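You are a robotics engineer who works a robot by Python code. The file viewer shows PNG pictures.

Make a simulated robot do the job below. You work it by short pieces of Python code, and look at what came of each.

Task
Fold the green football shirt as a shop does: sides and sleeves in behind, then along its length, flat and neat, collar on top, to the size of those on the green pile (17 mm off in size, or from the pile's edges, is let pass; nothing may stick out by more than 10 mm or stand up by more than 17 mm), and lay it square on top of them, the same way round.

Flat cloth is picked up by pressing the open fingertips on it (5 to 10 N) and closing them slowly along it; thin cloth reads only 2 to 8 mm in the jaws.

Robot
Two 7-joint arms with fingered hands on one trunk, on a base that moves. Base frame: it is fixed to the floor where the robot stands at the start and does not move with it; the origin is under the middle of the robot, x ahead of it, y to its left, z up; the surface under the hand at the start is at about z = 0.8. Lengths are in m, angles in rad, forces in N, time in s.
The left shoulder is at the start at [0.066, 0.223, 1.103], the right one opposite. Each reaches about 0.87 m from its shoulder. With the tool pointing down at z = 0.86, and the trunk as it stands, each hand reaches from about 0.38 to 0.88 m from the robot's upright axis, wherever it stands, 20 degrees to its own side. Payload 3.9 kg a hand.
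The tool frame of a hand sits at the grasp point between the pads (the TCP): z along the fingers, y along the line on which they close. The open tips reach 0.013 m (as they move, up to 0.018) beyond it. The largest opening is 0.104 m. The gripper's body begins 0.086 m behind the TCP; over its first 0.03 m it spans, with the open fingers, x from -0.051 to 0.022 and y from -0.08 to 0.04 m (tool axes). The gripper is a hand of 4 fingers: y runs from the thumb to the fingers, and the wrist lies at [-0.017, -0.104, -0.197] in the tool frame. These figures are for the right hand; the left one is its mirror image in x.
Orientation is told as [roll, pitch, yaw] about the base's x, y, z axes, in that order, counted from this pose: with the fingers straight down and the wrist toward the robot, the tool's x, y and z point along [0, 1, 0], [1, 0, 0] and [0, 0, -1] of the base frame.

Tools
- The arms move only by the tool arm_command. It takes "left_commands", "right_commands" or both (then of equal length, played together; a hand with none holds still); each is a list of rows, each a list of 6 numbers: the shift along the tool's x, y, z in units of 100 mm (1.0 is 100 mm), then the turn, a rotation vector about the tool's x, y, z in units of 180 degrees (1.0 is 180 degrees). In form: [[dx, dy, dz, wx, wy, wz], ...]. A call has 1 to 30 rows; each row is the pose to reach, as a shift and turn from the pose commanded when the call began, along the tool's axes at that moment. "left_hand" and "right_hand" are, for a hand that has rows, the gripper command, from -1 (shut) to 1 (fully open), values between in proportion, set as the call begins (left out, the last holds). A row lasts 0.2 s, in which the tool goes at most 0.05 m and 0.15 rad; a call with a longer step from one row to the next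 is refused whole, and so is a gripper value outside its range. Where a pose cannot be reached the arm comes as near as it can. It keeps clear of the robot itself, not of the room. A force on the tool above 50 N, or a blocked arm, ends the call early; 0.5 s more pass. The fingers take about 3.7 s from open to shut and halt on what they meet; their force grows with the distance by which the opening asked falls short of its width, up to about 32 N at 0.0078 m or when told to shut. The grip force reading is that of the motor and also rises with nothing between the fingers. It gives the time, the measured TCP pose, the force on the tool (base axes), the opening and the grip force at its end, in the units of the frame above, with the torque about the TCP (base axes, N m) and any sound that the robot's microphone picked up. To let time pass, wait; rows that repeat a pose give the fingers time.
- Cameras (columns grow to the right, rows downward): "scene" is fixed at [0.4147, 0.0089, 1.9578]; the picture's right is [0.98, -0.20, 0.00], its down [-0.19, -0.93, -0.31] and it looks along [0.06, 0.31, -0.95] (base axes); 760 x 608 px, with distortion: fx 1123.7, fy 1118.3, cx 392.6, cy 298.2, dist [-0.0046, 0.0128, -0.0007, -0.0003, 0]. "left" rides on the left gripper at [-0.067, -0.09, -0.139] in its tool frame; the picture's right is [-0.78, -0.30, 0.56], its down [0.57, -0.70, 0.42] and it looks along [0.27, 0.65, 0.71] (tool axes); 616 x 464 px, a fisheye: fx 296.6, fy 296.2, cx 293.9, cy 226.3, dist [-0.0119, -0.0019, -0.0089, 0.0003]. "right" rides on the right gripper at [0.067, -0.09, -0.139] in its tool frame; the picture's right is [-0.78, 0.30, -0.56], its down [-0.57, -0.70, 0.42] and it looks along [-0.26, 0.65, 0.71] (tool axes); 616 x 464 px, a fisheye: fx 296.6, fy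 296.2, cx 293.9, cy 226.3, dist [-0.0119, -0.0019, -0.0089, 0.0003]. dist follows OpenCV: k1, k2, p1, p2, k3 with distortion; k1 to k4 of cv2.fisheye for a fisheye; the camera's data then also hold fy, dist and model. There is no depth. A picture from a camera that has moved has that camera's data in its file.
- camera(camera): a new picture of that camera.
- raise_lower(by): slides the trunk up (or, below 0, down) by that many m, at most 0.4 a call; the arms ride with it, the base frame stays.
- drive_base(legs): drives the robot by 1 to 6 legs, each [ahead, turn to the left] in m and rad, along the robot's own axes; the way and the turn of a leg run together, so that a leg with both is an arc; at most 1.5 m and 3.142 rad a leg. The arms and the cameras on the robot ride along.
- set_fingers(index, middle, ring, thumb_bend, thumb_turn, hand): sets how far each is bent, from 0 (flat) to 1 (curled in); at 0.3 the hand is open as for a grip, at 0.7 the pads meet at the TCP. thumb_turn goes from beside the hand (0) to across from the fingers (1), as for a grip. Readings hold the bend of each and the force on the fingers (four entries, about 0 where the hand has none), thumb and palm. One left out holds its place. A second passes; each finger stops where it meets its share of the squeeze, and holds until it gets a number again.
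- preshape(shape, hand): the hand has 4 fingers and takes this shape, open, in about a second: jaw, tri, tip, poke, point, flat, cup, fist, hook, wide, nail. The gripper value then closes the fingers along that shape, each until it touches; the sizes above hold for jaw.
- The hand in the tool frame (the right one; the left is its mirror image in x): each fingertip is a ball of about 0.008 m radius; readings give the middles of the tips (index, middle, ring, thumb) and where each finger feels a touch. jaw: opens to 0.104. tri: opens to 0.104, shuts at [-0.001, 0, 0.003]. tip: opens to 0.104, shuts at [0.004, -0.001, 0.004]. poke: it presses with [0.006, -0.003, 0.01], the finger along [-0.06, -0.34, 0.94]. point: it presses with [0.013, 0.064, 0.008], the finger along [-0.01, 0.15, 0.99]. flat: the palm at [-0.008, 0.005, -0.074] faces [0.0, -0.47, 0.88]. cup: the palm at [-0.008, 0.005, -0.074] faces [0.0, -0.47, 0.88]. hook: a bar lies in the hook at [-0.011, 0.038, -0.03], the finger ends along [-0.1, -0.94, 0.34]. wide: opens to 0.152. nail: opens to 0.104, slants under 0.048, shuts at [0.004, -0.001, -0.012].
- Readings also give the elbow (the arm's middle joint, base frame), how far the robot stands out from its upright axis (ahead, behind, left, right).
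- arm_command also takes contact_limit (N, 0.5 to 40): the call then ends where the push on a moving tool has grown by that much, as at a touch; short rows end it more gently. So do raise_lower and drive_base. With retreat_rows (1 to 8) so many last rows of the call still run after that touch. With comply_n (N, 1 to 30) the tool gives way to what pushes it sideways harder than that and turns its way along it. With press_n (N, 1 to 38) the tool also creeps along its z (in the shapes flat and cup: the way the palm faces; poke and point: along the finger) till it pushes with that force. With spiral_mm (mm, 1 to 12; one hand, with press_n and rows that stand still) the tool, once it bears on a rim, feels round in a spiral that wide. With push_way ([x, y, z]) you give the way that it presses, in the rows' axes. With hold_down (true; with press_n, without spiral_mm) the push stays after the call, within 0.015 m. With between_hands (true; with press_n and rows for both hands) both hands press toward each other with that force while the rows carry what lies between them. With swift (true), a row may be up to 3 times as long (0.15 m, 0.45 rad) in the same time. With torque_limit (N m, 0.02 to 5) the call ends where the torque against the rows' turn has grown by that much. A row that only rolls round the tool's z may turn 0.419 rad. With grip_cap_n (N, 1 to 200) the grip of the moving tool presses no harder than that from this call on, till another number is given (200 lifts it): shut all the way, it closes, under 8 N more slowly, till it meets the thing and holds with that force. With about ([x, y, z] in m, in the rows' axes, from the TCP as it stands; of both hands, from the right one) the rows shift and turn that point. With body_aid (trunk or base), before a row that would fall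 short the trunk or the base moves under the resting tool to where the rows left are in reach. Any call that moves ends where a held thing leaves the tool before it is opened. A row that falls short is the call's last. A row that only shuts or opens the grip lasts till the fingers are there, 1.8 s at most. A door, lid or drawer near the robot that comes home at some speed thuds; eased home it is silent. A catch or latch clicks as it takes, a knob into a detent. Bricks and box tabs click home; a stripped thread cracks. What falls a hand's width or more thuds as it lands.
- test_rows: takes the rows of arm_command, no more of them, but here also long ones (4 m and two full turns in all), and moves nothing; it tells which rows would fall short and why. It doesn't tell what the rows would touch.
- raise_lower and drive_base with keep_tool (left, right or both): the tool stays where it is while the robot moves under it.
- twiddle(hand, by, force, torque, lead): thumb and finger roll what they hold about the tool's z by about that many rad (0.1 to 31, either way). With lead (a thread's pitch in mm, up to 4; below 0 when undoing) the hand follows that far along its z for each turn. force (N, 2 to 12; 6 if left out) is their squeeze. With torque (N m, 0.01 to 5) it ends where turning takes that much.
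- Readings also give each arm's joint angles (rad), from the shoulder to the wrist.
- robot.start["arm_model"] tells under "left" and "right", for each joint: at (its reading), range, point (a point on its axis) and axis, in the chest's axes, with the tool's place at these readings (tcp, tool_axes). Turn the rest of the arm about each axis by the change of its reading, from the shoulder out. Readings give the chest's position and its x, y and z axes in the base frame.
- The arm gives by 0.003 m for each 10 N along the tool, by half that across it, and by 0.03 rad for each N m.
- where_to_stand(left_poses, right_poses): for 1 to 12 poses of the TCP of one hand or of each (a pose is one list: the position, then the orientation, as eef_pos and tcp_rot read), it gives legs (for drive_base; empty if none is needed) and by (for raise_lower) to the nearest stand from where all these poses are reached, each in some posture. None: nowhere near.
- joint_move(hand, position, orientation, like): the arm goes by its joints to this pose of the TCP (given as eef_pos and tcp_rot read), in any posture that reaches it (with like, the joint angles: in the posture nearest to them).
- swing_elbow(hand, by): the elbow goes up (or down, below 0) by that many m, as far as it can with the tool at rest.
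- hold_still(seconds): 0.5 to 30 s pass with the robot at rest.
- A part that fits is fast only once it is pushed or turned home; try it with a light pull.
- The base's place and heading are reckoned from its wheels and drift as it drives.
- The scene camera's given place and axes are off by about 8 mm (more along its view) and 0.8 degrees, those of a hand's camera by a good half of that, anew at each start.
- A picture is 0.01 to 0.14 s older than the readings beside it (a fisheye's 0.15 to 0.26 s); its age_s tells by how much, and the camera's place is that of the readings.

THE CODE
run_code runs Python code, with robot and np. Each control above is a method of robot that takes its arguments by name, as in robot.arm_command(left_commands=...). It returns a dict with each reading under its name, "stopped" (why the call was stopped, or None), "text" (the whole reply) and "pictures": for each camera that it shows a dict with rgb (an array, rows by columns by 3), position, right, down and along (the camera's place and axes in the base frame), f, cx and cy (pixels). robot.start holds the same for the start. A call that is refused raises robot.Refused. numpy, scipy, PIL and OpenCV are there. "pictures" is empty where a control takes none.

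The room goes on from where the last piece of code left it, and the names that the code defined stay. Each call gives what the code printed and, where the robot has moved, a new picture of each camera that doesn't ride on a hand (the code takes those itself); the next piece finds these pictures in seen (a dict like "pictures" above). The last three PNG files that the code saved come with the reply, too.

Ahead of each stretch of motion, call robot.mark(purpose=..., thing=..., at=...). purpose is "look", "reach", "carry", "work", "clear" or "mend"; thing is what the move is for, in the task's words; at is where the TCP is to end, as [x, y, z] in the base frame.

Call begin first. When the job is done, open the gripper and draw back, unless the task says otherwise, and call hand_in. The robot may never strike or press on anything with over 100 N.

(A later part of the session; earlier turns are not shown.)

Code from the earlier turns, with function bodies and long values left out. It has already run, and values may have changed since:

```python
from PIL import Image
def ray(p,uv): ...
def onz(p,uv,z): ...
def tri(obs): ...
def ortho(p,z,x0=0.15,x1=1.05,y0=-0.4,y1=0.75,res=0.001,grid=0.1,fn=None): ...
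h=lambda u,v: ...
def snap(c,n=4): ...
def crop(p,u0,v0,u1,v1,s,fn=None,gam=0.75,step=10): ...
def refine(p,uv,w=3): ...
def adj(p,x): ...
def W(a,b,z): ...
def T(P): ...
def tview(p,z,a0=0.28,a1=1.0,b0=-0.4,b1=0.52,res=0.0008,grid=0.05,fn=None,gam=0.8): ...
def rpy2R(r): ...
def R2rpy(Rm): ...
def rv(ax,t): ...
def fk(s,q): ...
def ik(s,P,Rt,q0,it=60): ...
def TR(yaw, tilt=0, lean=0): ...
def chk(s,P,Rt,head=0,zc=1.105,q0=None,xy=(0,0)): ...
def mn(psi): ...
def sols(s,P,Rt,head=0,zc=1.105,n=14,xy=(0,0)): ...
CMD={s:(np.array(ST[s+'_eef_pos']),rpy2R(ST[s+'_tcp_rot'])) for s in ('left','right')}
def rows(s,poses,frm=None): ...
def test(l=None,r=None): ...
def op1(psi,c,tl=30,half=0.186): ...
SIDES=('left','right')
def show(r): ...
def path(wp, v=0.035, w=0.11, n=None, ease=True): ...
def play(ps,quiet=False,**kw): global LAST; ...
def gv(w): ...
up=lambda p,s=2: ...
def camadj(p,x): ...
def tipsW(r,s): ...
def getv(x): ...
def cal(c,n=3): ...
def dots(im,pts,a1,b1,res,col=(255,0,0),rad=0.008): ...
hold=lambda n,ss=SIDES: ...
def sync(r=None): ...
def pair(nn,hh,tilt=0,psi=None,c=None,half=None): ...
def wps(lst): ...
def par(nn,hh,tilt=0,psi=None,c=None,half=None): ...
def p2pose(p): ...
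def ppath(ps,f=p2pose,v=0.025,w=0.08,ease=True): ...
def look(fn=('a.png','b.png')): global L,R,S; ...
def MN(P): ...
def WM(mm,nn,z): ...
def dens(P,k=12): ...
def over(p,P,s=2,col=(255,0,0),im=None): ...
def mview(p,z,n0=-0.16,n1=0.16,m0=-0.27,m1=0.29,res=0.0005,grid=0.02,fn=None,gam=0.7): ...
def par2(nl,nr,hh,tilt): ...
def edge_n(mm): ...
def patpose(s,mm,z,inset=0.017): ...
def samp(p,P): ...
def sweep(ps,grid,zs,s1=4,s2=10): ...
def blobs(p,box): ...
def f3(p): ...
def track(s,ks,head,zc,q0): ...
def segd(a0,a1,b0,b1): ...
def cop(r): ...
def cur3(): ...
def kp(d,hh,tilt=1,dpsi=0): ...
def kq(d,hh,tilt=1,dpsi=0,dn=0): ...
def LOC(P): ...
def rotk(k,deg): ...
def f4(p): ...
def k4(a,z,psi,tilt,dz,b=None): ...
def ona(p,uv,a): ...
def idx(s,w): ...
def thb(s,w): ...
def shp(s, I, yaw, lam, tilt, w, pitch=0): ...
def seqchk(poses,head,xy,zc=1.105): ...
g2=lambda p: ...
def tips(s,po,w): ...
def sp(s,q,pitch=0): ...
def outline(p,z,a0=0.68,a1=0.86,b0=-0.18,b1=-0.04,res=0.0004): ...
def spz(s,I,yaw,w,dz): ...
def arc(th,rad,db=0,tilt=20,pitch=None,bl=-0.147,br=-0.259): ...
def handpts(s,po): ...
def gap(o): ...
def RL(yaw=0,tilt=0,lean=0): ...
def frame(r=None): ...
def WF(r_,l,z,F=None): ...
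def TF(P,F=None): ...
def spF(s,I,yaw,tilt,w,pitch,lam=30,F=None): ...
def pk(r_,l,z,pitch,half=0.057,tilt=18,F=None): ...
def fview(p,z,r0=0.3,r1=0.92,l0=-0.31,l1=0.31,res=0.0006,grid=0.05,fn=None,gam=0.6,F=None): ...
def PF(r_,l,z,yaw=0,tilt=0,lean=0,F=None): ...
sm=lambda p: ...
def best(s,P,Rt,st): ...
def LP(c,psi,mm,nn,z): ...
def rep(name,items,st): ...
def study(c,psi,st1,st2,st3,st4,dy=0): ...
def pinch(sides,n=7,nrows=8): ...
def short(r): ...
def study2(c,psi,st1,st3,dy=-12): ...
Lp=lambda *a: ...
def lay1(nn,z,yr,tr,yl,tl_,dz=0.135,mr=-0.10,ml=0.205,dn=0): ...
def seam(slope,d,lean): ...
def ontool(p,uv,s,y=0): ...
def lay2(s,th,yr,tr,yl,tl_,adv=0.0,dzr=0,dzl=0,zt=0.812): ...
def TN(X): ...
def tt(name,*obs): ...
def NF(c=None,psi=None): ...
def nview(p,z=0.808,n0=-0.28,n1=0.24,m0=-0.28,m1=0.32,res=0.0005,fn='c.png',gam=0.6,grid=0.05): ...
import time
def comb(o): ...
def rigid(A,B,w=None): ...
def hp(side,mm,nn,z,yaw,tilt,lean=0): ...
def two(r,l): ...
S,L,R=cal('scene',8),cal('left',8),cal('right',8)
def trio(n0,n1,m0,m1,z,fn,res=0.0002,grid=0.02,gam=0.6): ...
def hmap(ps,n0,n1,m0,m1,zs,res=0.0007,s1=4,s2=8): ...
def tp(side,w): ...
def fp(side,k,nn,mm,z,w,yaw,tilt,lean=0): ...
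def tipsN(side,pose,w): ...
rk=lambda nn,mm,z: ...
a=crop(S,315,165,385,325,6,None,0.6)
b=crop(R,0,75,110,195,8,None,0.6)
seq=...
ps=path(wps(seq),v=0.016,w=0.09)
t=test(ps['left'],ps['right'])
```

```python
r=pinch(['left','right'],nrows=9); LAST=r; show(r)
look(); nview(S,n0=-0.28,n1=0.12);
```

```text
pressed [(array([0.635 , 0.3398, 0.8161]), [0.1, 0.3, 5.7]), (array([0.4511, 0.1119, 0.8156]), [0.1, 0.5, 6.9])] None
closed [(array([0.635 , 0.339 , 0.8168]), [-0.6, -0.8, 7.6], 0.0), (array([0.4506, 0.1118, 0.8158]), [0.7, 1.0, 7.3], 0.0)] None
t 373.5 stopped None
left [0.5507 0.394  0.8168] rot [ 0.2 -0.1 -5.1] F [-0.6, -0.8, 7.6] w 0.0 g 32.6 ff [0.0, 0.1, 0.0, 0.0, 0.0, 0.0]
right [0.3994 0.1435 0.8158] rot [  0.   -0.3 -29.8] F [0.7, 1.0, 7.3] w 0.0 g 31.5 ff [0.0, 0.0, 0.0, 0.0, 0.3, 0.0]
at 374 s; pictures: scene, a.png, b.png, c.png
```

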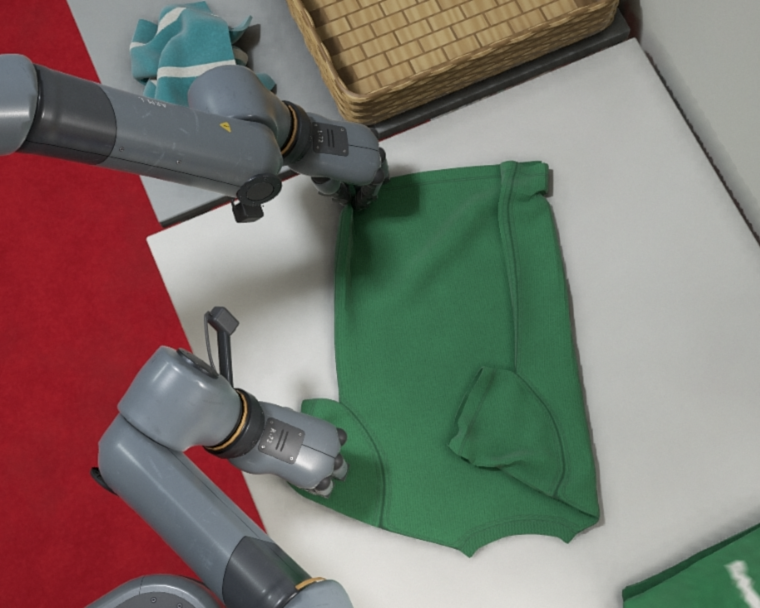

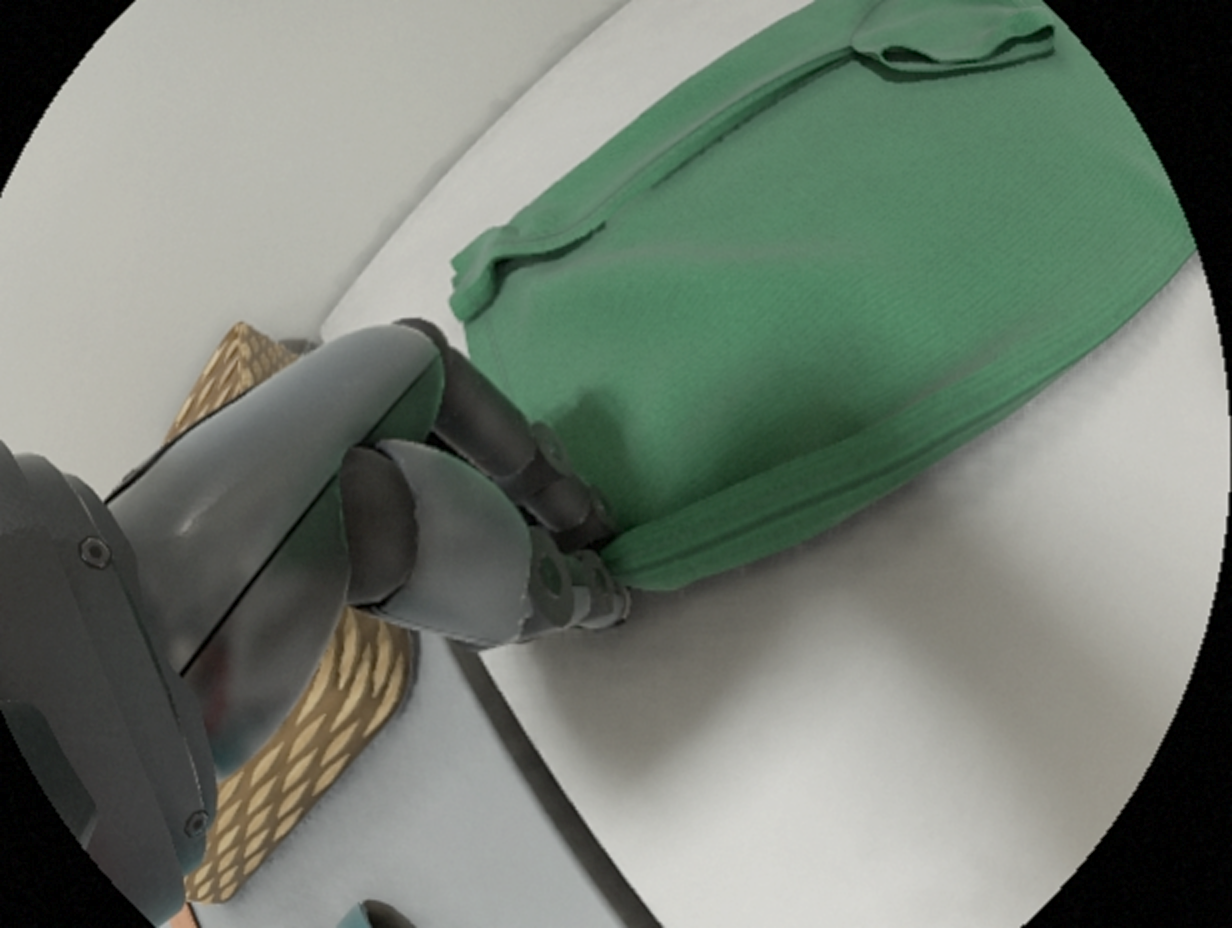

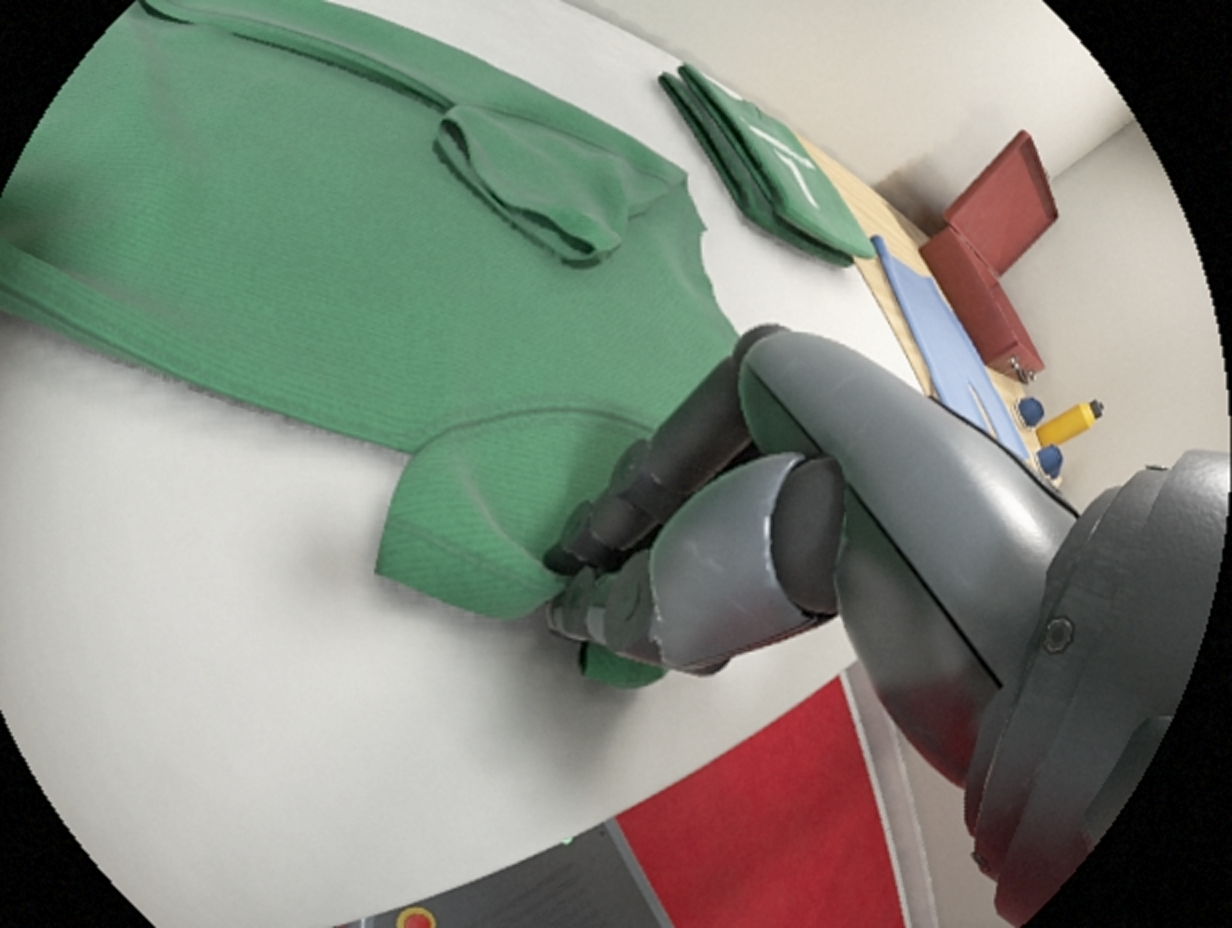

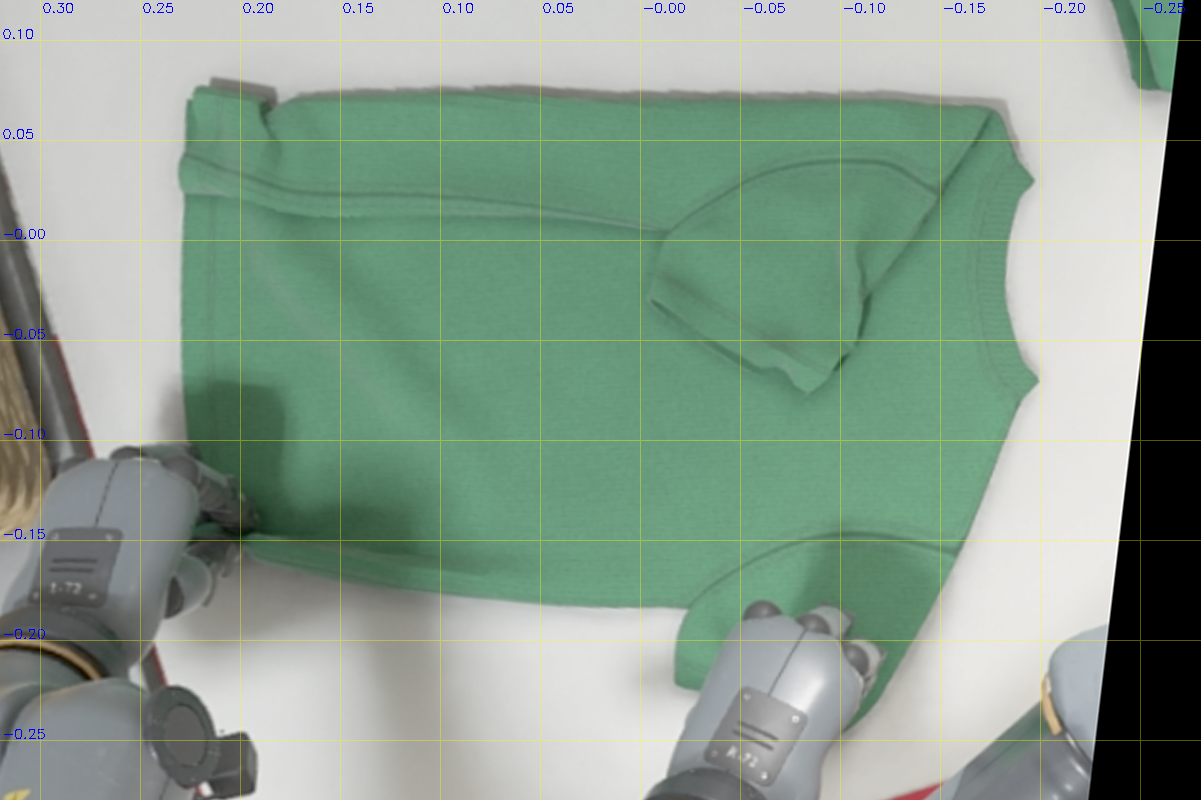

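```python
c_=tuple(T(Lp(0,-0.0175,0))[:2]); psi_=71.9; Y0=psi_-90
print(TN(CMD['right'][0]),TN(CMD['left'][0]))
f2=[two((-0.078,-0.187,0.846,-22,-2),(0.205,-0.130,0.834,0,-2)),
    two((-0.080,-0.135,0.885,-8,-8),(0.204,-0.112,0.850,0,-8)),
    two((-0.081,-0.085,0.892,4,-14),(0.204,-0.094,0.855,0,-14)),
    two((-0.080,-0.047,0.882,12,-19),(0.204,-0.078,0.852,0,-19)),
    two((-0.079,-0.015,0.862,18,-24),(0.204,-0.064,0.845,0,-24))]
print([np.linalg.norm(p['right'][0]-p['left'][0]).round(3) for p in f2])
ps=path(wps(f2),v=0.016,w=0.07)
t=test(ps['left'],ps['right']);print(len(ps['left']),t[:200])
if t.startswith('every'):
    robot.mark(purpose='work',thing='green football shirt',at=list(f2[-1]['right'][0]))
    r=play(ps); short(r); time.sleep(0.3)
    look(); nview(S,n0=-0.2,n1=0.15,res=0.0005)
```

```text
[-0.198 -0.081  0.816] [-0.132  0.204  0.817]
[np.float64(0.289), np.float64(0.287), np.float64(0.288), np.float64(0.287), np.float64(0.288)]
18 every row is in reach
left fingertips at the last pose, as now bent (base frame): [[0.521, 0.49, 0.833], [0.524, 0.508, 0.833], [0.521, 0.527, 0.84], [0.511, 0.5, 0.839]]
right fingertips at the last 
t 377.4 stopped None
left [0.6139 0.373  0.8403] rot [ 0.1 24.3 -5.8] F [-0.4, 0.1, 0.2] w 0.0 g 31.7 ff [0.1, 0.0, 0.0, 0.0, 0.1, 0.0]
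right [0.5743 0.0894 0.8587] rot [-0.4 23.7 12.4] F [0.1, 0.2, 0.0] w 0.0 g 31.6 ff [0.0, 0.1, 0.1, 0.1, 0.0, 0.1]
[] None
at 378 s; pictures: scene, a.png, b.png, c.png
```

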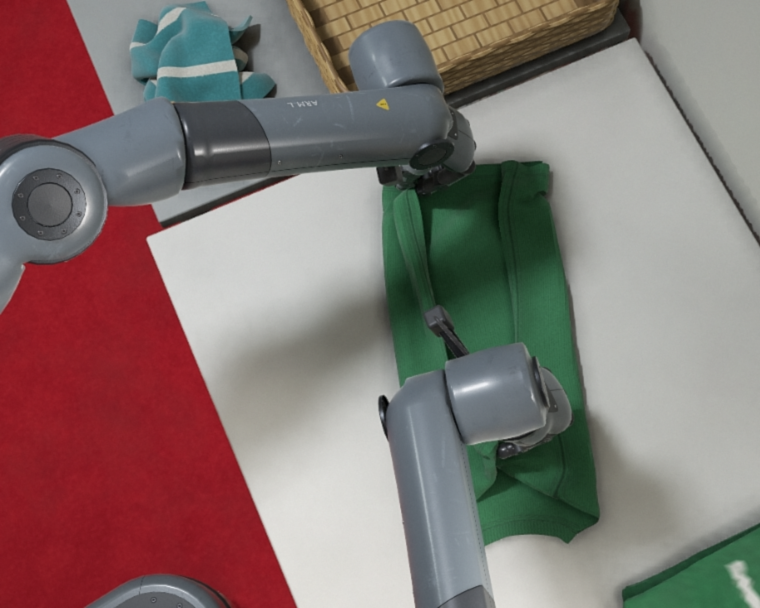

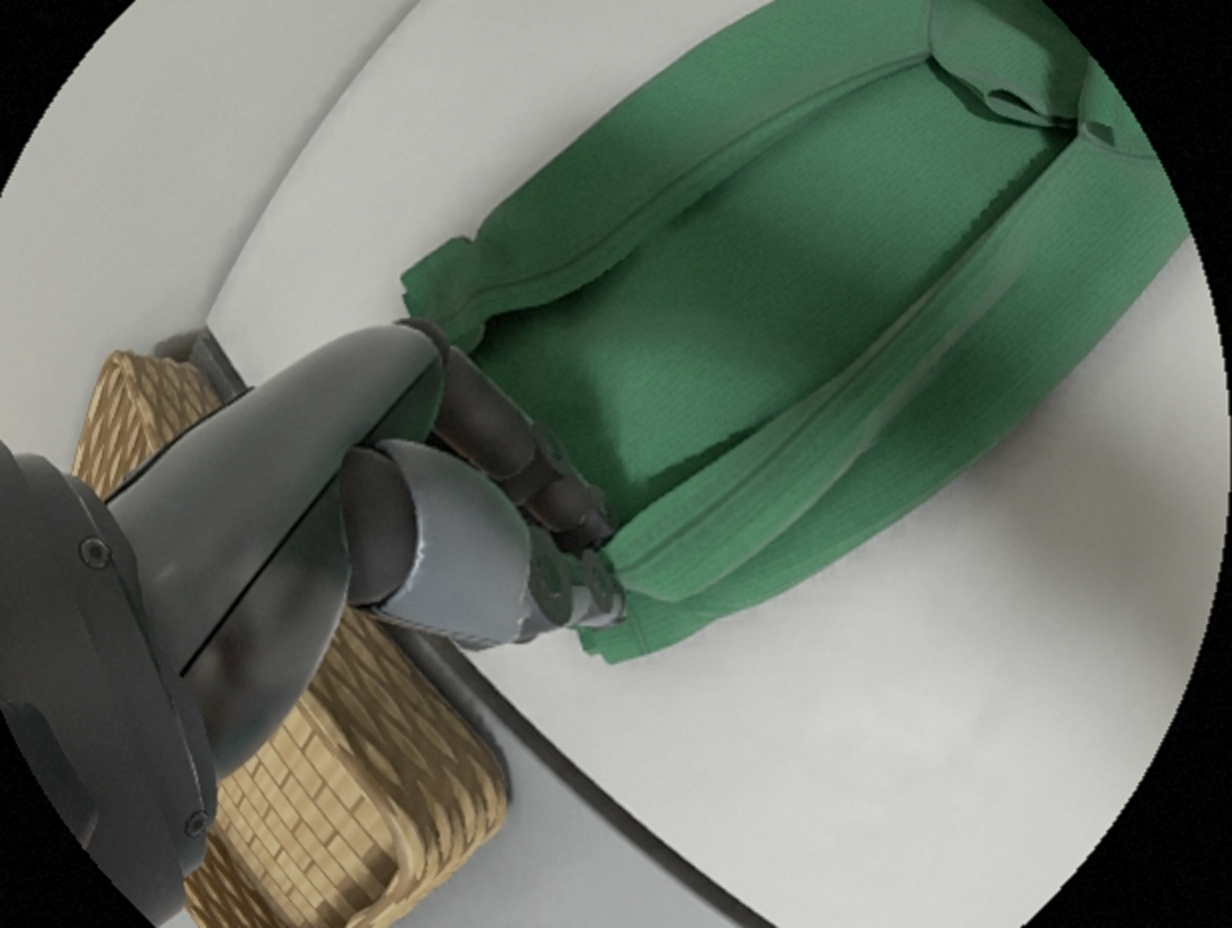

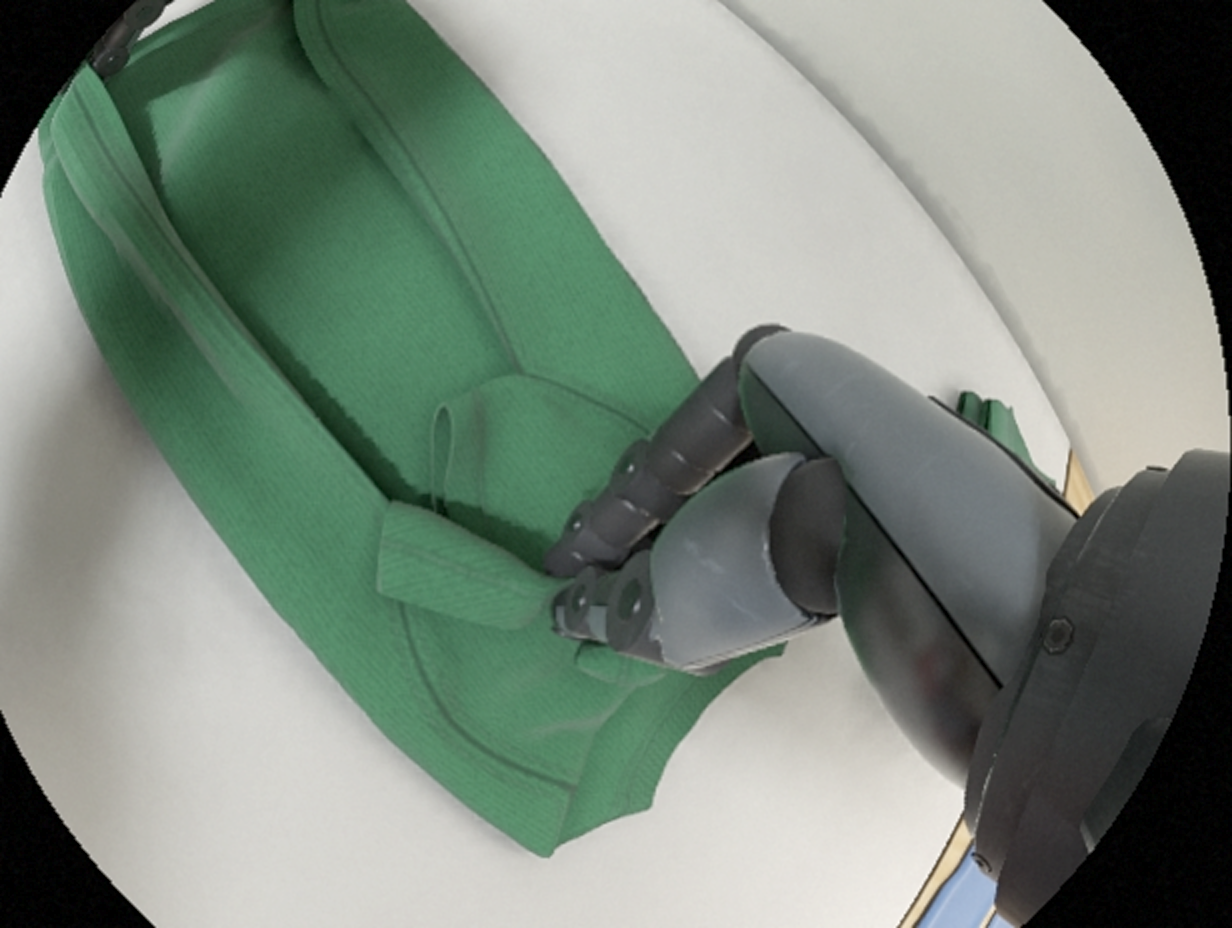

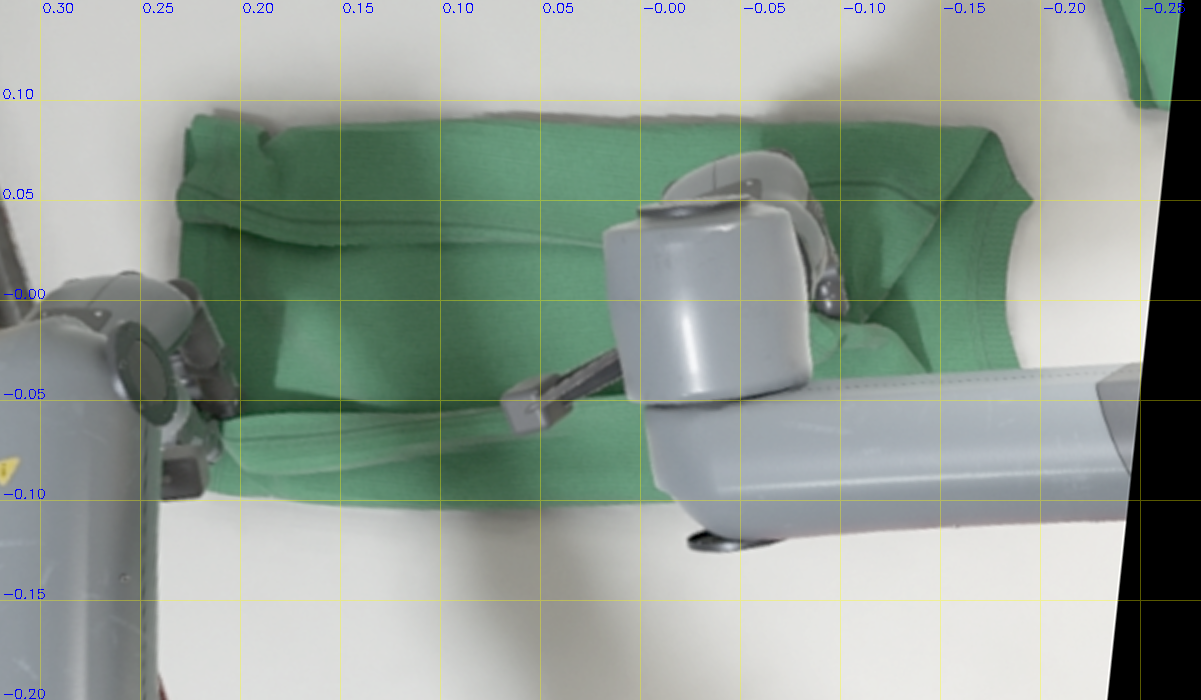

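```python
nview(R,z=0.812,n0=-0.15,n1=0.12,m0=-0.24,m1=0.26,res=0.0004,fn='c.png',grid=0.02)
nview(L,z=0.812,n0=-0.15,n1=0.12,m0=-0.14,m1=0.28,res=0.0004,fn='d.png',grid=0.02);
```

```text
at 378 s; pictures: c.png, d.png
```

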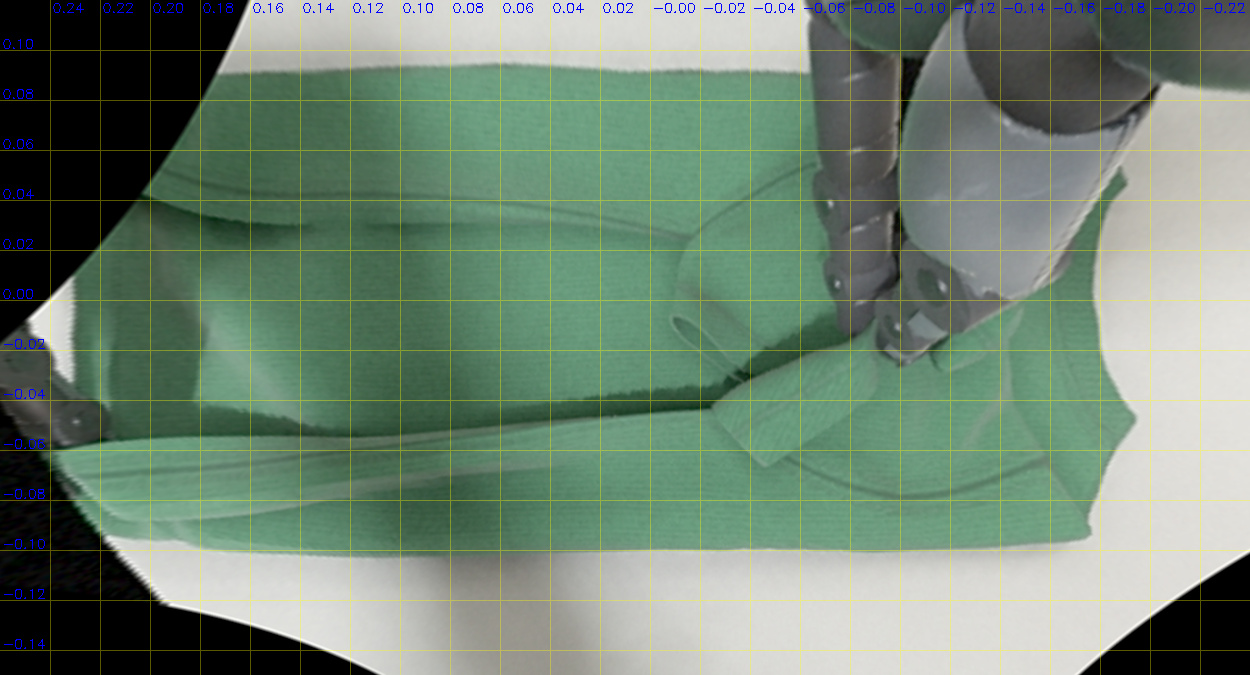

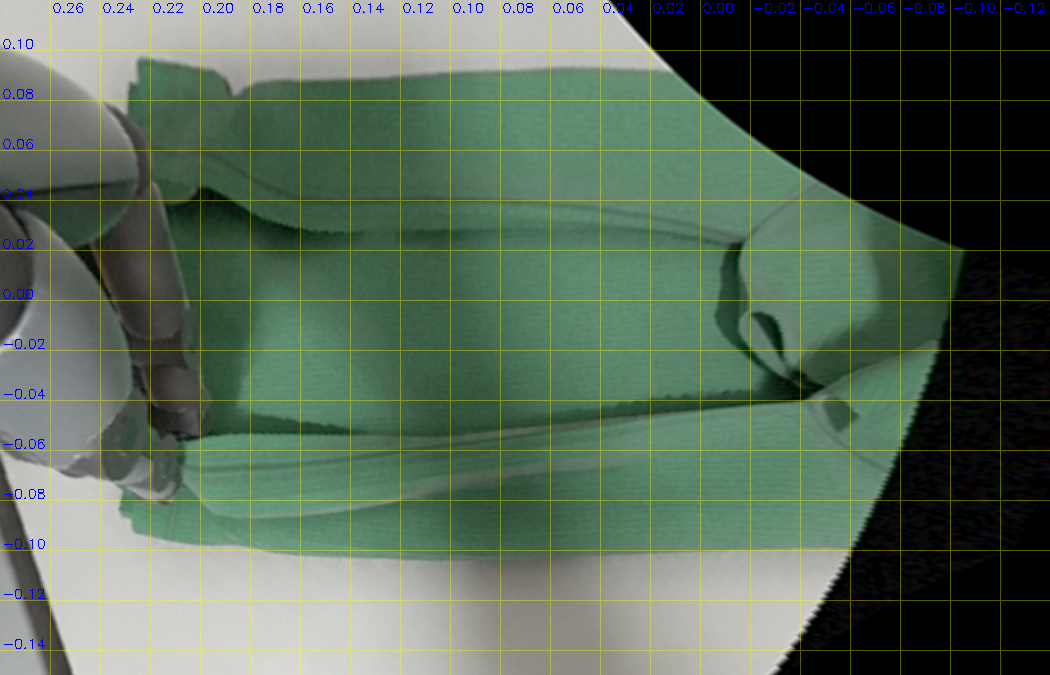

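```python
f2=[two((-0.079,0.013,0.857,20,-26),(0.204,-0.039,0.842,0,-26))]
ps=path(wps(f2),v=0.007,w=0.07)
t=test(ps['left'],ps['right']);print(len(ps['left']),t[:200])
if t.startswith('every'):
    r=play(ps); short(r); time.sleep(0.3)
    look(); nview(S,n0=-0.15,n1=0.15,res=0.0005,fn='d.png'); nview(R,z=0.812,n0=-0.15,n1=0.12,m0=-0.24,m1=0.26,res=0.0004,fn='c.png',grid=0.02)
```

```text
6 every row is in reach
left fingertips at the last pose, as now bent (base frame): [[0.546, 0.488, 0.83], [0.549, 0.506, 0.829], [0.546, 0.524, 0.837], [0.536, 0.498, 0.836]]
right fingertips at the la
t 380.3 stopped None
left [0.6361 0.3641 0.8371] rot [ 0.2 25.9 -5.7] F [-0.1, 0.0, 0.2] w 0.0 g 32.0 ff [0.0, 0.0, 0.0, 0.0, 0.1, 0.0]
right [0.6013 0.0796 0.853 ] rot [-0.4 25.8 14.2] F [-0.2, 0.3, -0.1] w 0.0 g 32.0 ff [0.0, 0.0, 0.0, 0.1, 0.0, 0.1]
[] None
at 381 s; pictures: scene, b.png, d.png, c.png
```

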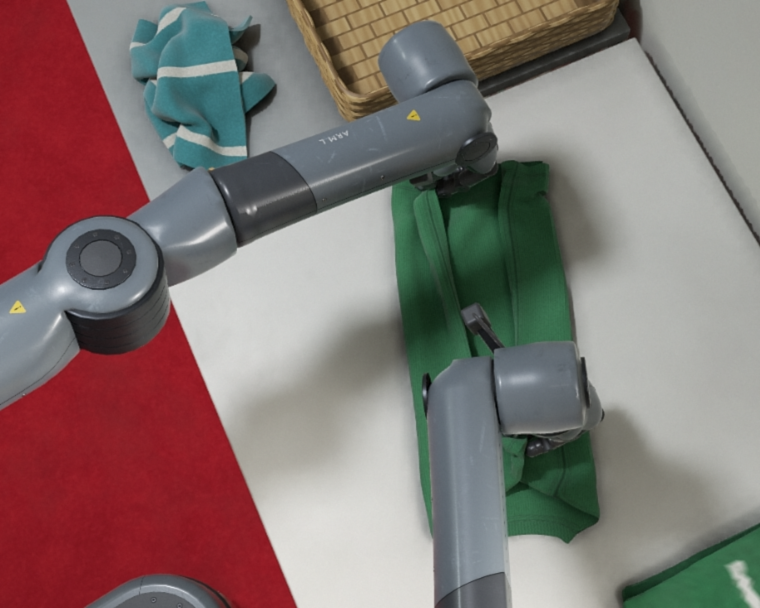

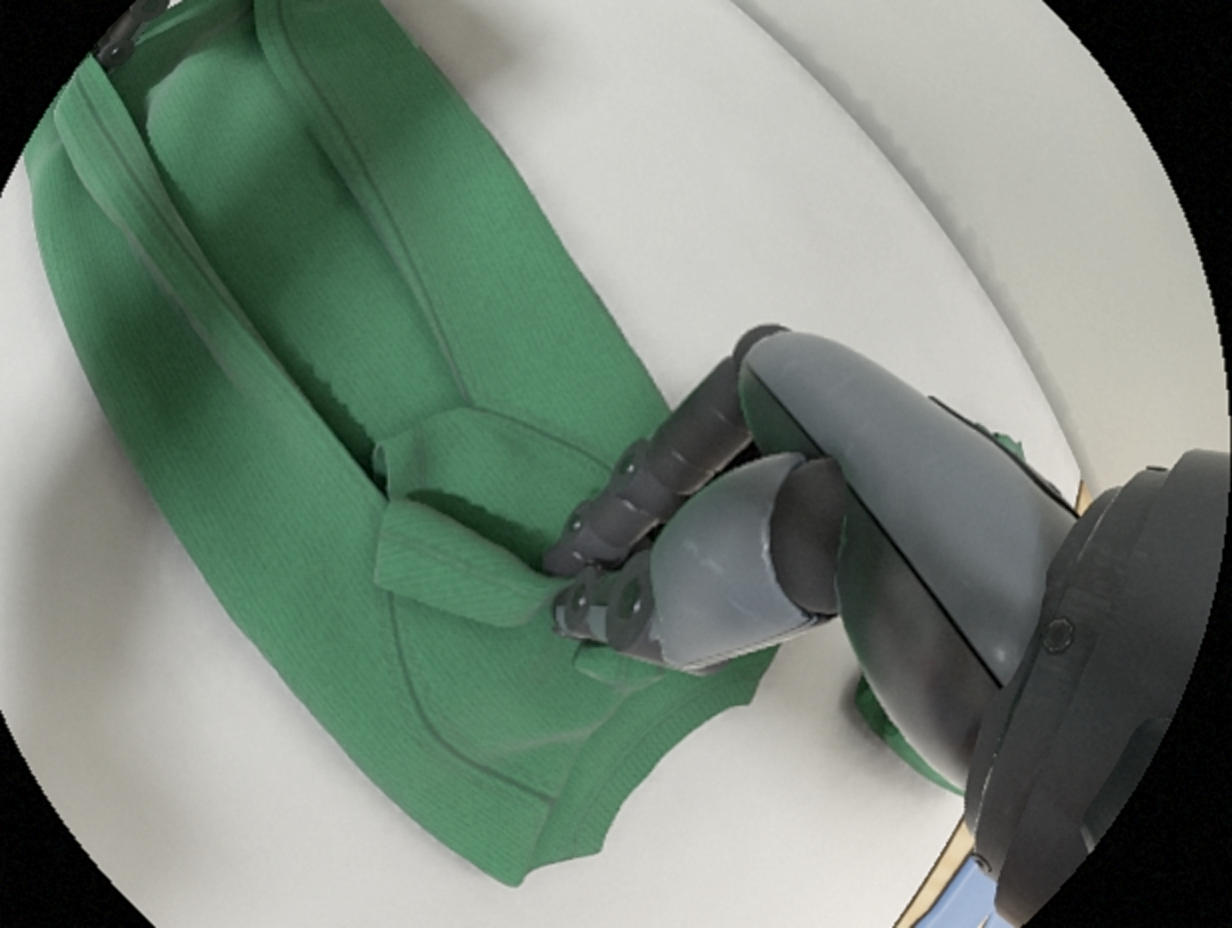

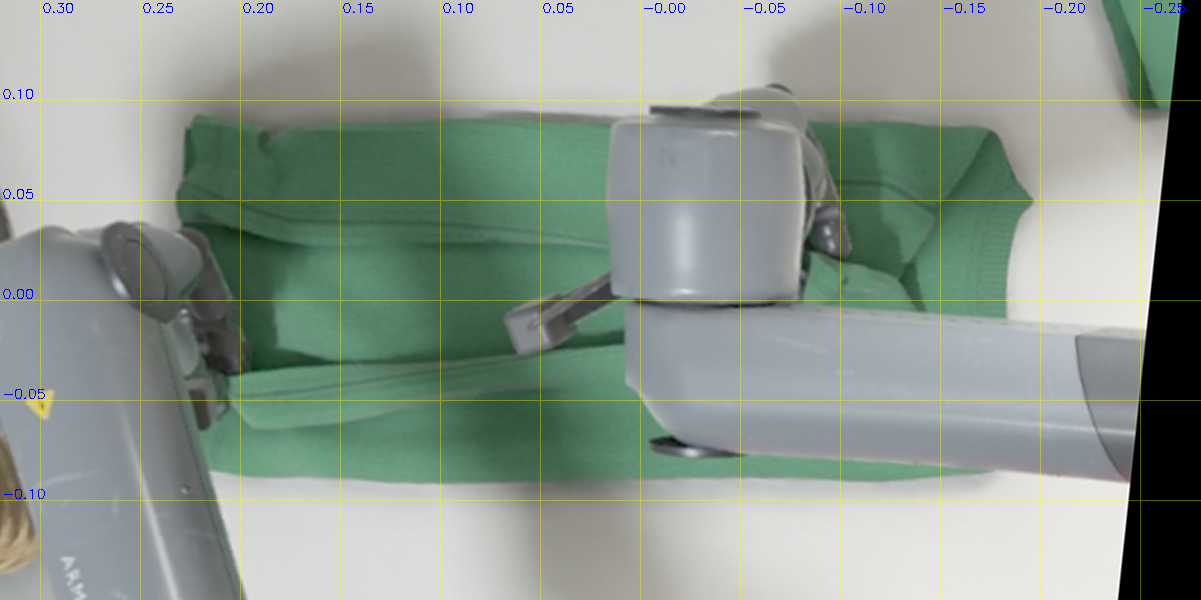

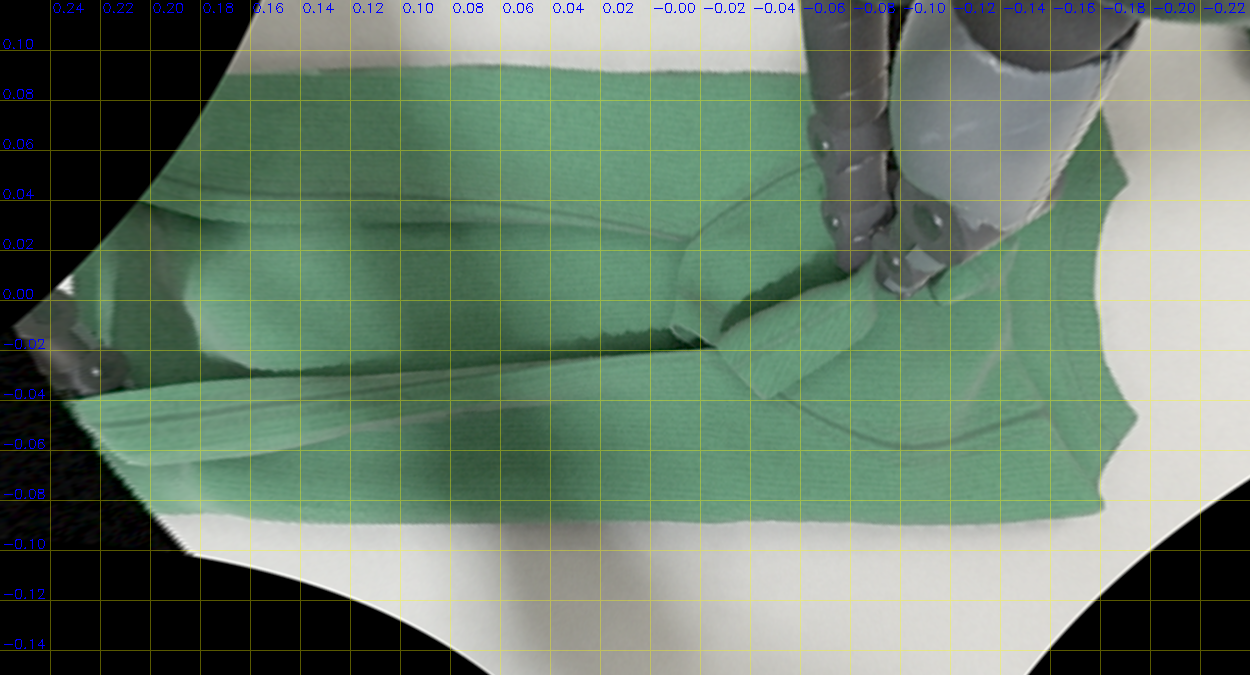

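```python
f2=[two((-0.079,0.021,0.855,20,-26),(0.204,-0.032,0.841,0,-26))]
r=play(path(wps(f2),n=3),quiet=True)
robot.mark(purpose='clear',thing='green football shirt',at=list(Lp(-0.079,0.024,0.86)))
f2=[two((-0.079,0.024,0.860,20,-26),(0.204,-0.029,0.846,0,-26))]
r=play(path(wps(f2),n=6),left_hand=gv(0.03),right_hand=gv(0.03)); time.sleep(0.3)
look(); nview(S,n0=-0.15,n1=0.15,res=0.0005,fn='d.png');
```

```text
t 383.6 stopped None
left [0.6382 0.3628 0.8429] rot [ 0.3 25.8 -5.6] F [-0.3, 0.0, 0.0] w 0.0308 g 0.1 ff [0.0, 0.1, 0.0, 0.1, 0.1, 0.1]
right [0.6063 0.0786 0.8582] rot [-0.4 25.8 14.2] F [0.1, 0.3, 0.0] w 0.0315 g 0.0 ff [0.1, 0.0, 0.0, 0.0, 0.0, 0.0]
at 384 s; pictures: scene, a.png, b.png, d.png
```

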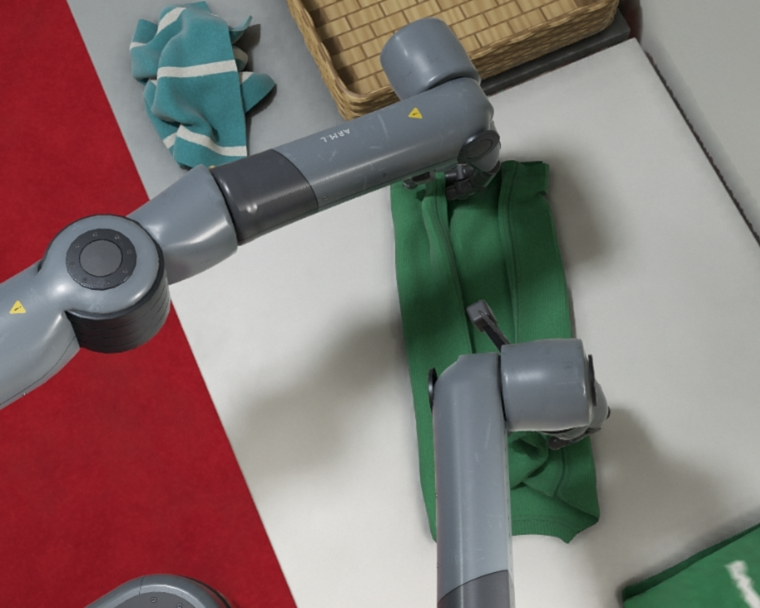

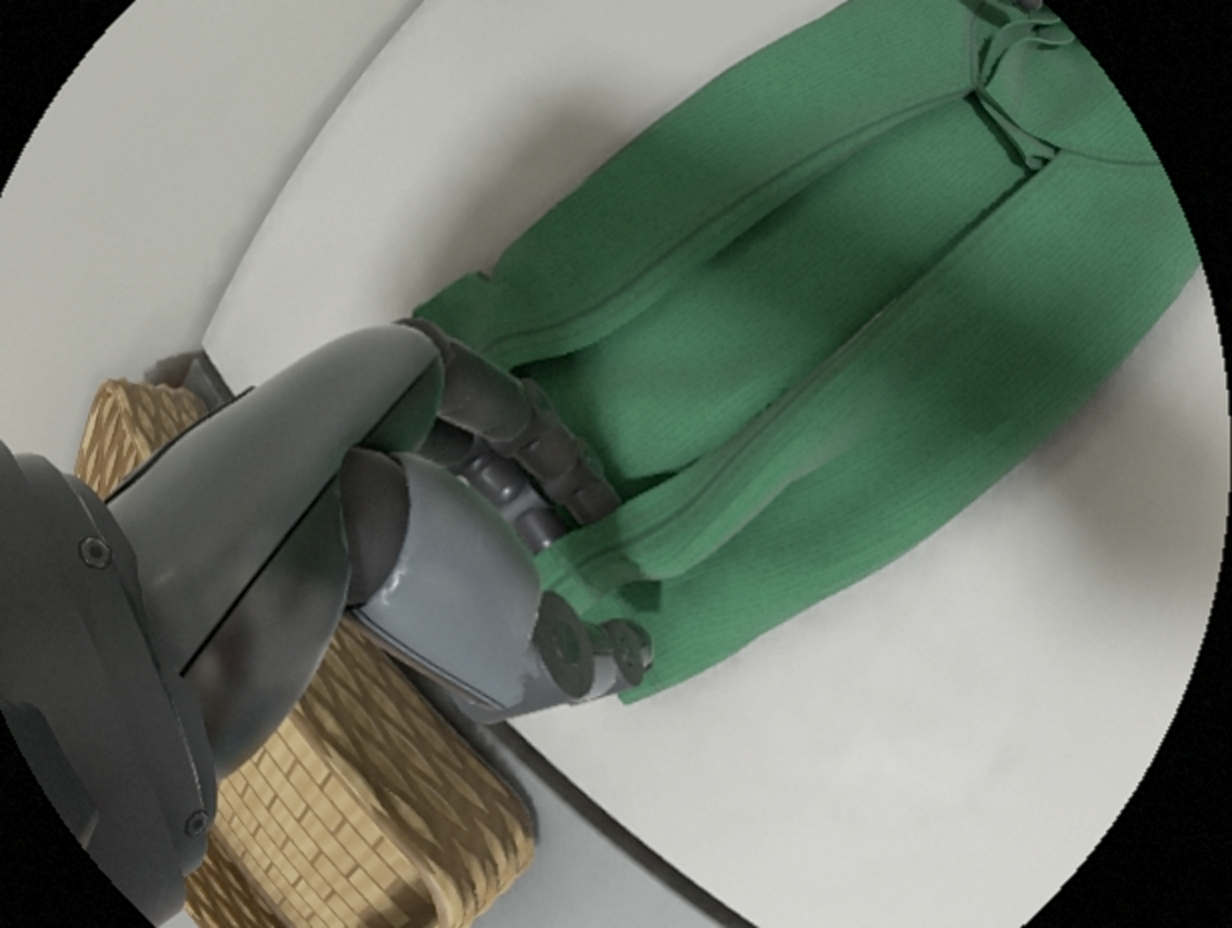

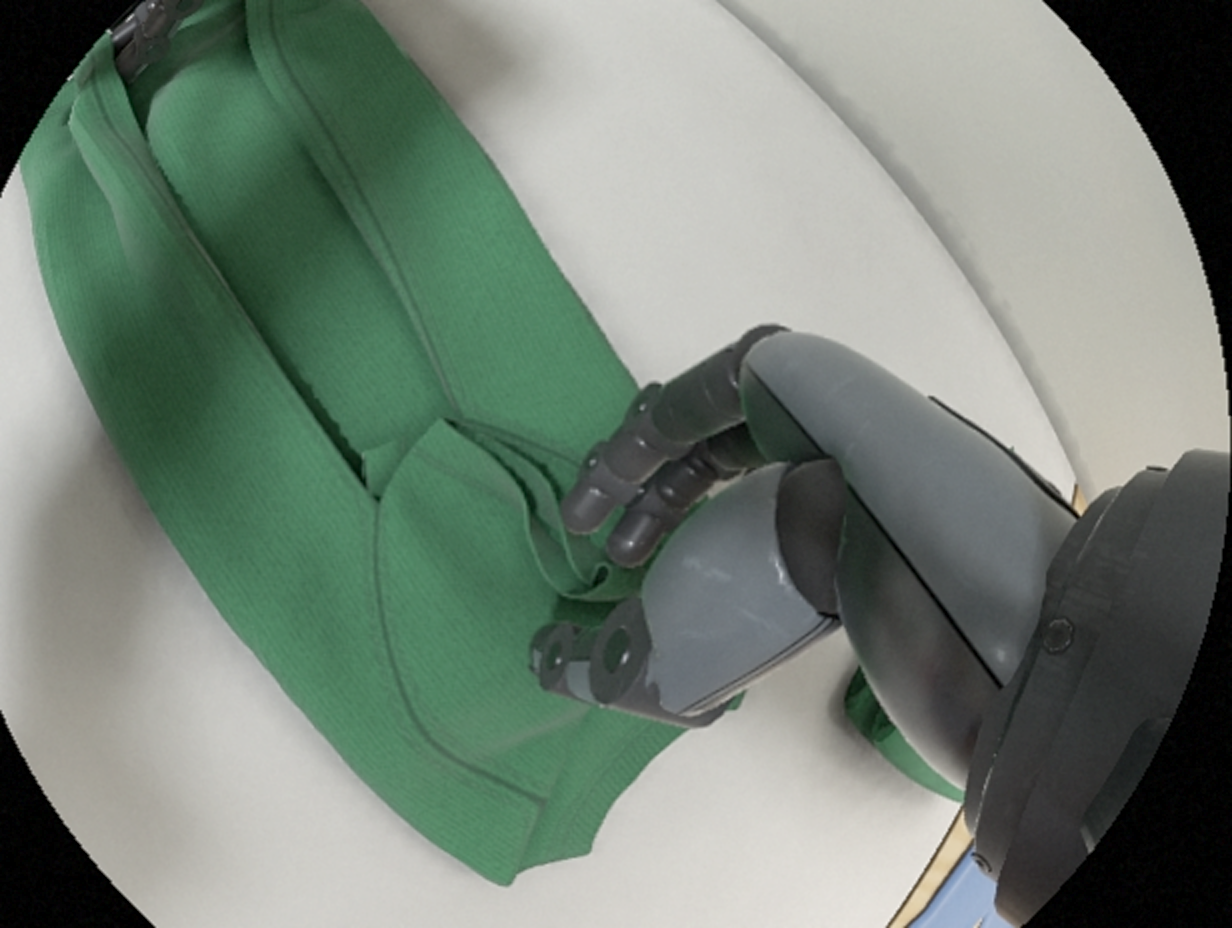

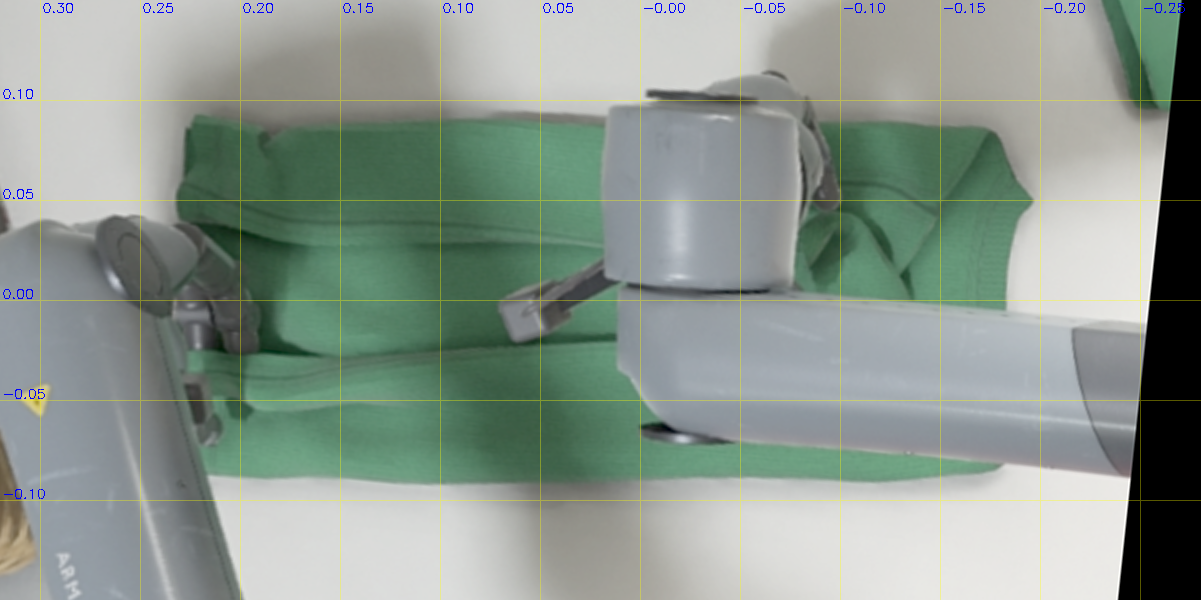

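```python
tR=lambda nn,mm,z,tl,yw=15:fp('right',3,nn,mm,z,0.045,yw,tl)
tL=lambda nn,mm,z,tl:fp('left',3,nn,mm,z,0.045,0,tl)
for s in SIDES: print(s,[TN(x).tolist() for x in tipsW(LAST,s)])
seq=[{'right':tR(-0.006,-0.089,0.862,-14),'left':tL(-0.056,0.204,0.850,-14)},
     {'right':tR(-0.012,-0.092,0.842,6),'left':tL(-0.066,0.203,0.833,4)},
     {'right':tR(0.005,-0.090,0.8335,10),'left':tL(-0.055,0.203,0.826,8)},
     {'right':tR(0.045,-0.086,0.8325,12),'left':tL(-0.022,0.203,0.824,10)},
     {'right':tR(0.082,-0.082,0.8325,12),'left':tL(0.008,0.203,0.824,10)}]
for p in seq[:3]: print(tipsN('left',p['left'],0.045).tolist())
ps=path(wps(seq),v=0.011,w=0.08)
t=test(ps['left'],ps['right']);print(len(ps['left']),t[:200])
if t.startswith('every'):
    robot.mark(purpose='work',thing='green football shirt',at=list(seq[-1]['right'][0]))
    r=play(ps,left_hand=gv(0.045),right_hand=gv(0.045)); short(r); time.sleep(0.2)
    look(); nview(S,n0=-0.15,n1=0.15,res=0.0005,fn='d.png')
```

```text
left [[-0.021, 0.193, 0.828], [-0.02, 0.214, 0.829], [-0.018, 0.233, 0.832], [-0.063, 0.202, 0.85]]
right [[0.033, -0.063, 0.846], [0.04, -0.082, 0.845], [0.049, -0.1, 0.848], [-0.003, -0.086, 0.866]]
[[0.003, 0.195, 0.834], [0.003, 0.215, 0.834], [0.004, 0.236, 0.838], [-0.056, 0.204, 0.85]]
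[[-0.005, 0.194, 0.836], [-0.004, 0.214, 0.836], [-0.005, 0.235, 0.84], [-0.066, 0.203, 0.833]]
[[0.006, 0.194, 0.834], [0.006, 0.214, 0.833], [0.006, 0.235, 0.837], [-0.055, 0.203, 0.826]]
20 every row is in reach
left fingertips at the last pose, as now bent (base frame): [[0.633, 0.475, 0.829], [0.635, 0.495, 0.829], [0.637, 0.515, 0.833], [0.588, 0.489, 0.822]]
right fingertips at the l
t 387.9 stopped None
left [0.7022 0.3419 0.8286] rot [ 0.2 -9.8 -5.8] F [-0.2, -0.1, 0.2] w 0.0438 g 0.0 ff [0.1, 0.0, 0.0, 0.1, 0.0, 0.1]
right [0.6899 0.0559 0.8397] rot [ -0.4 -12.1   9.5] F [0.1, -0.1, 0.3] w 0.0445 g 0.1 ff [0.0, 0.0, 0.0, 0.0, 0.0, 0.1]
[] None
at 388 s; pictures: scene, a.png, b.png, d.png
```

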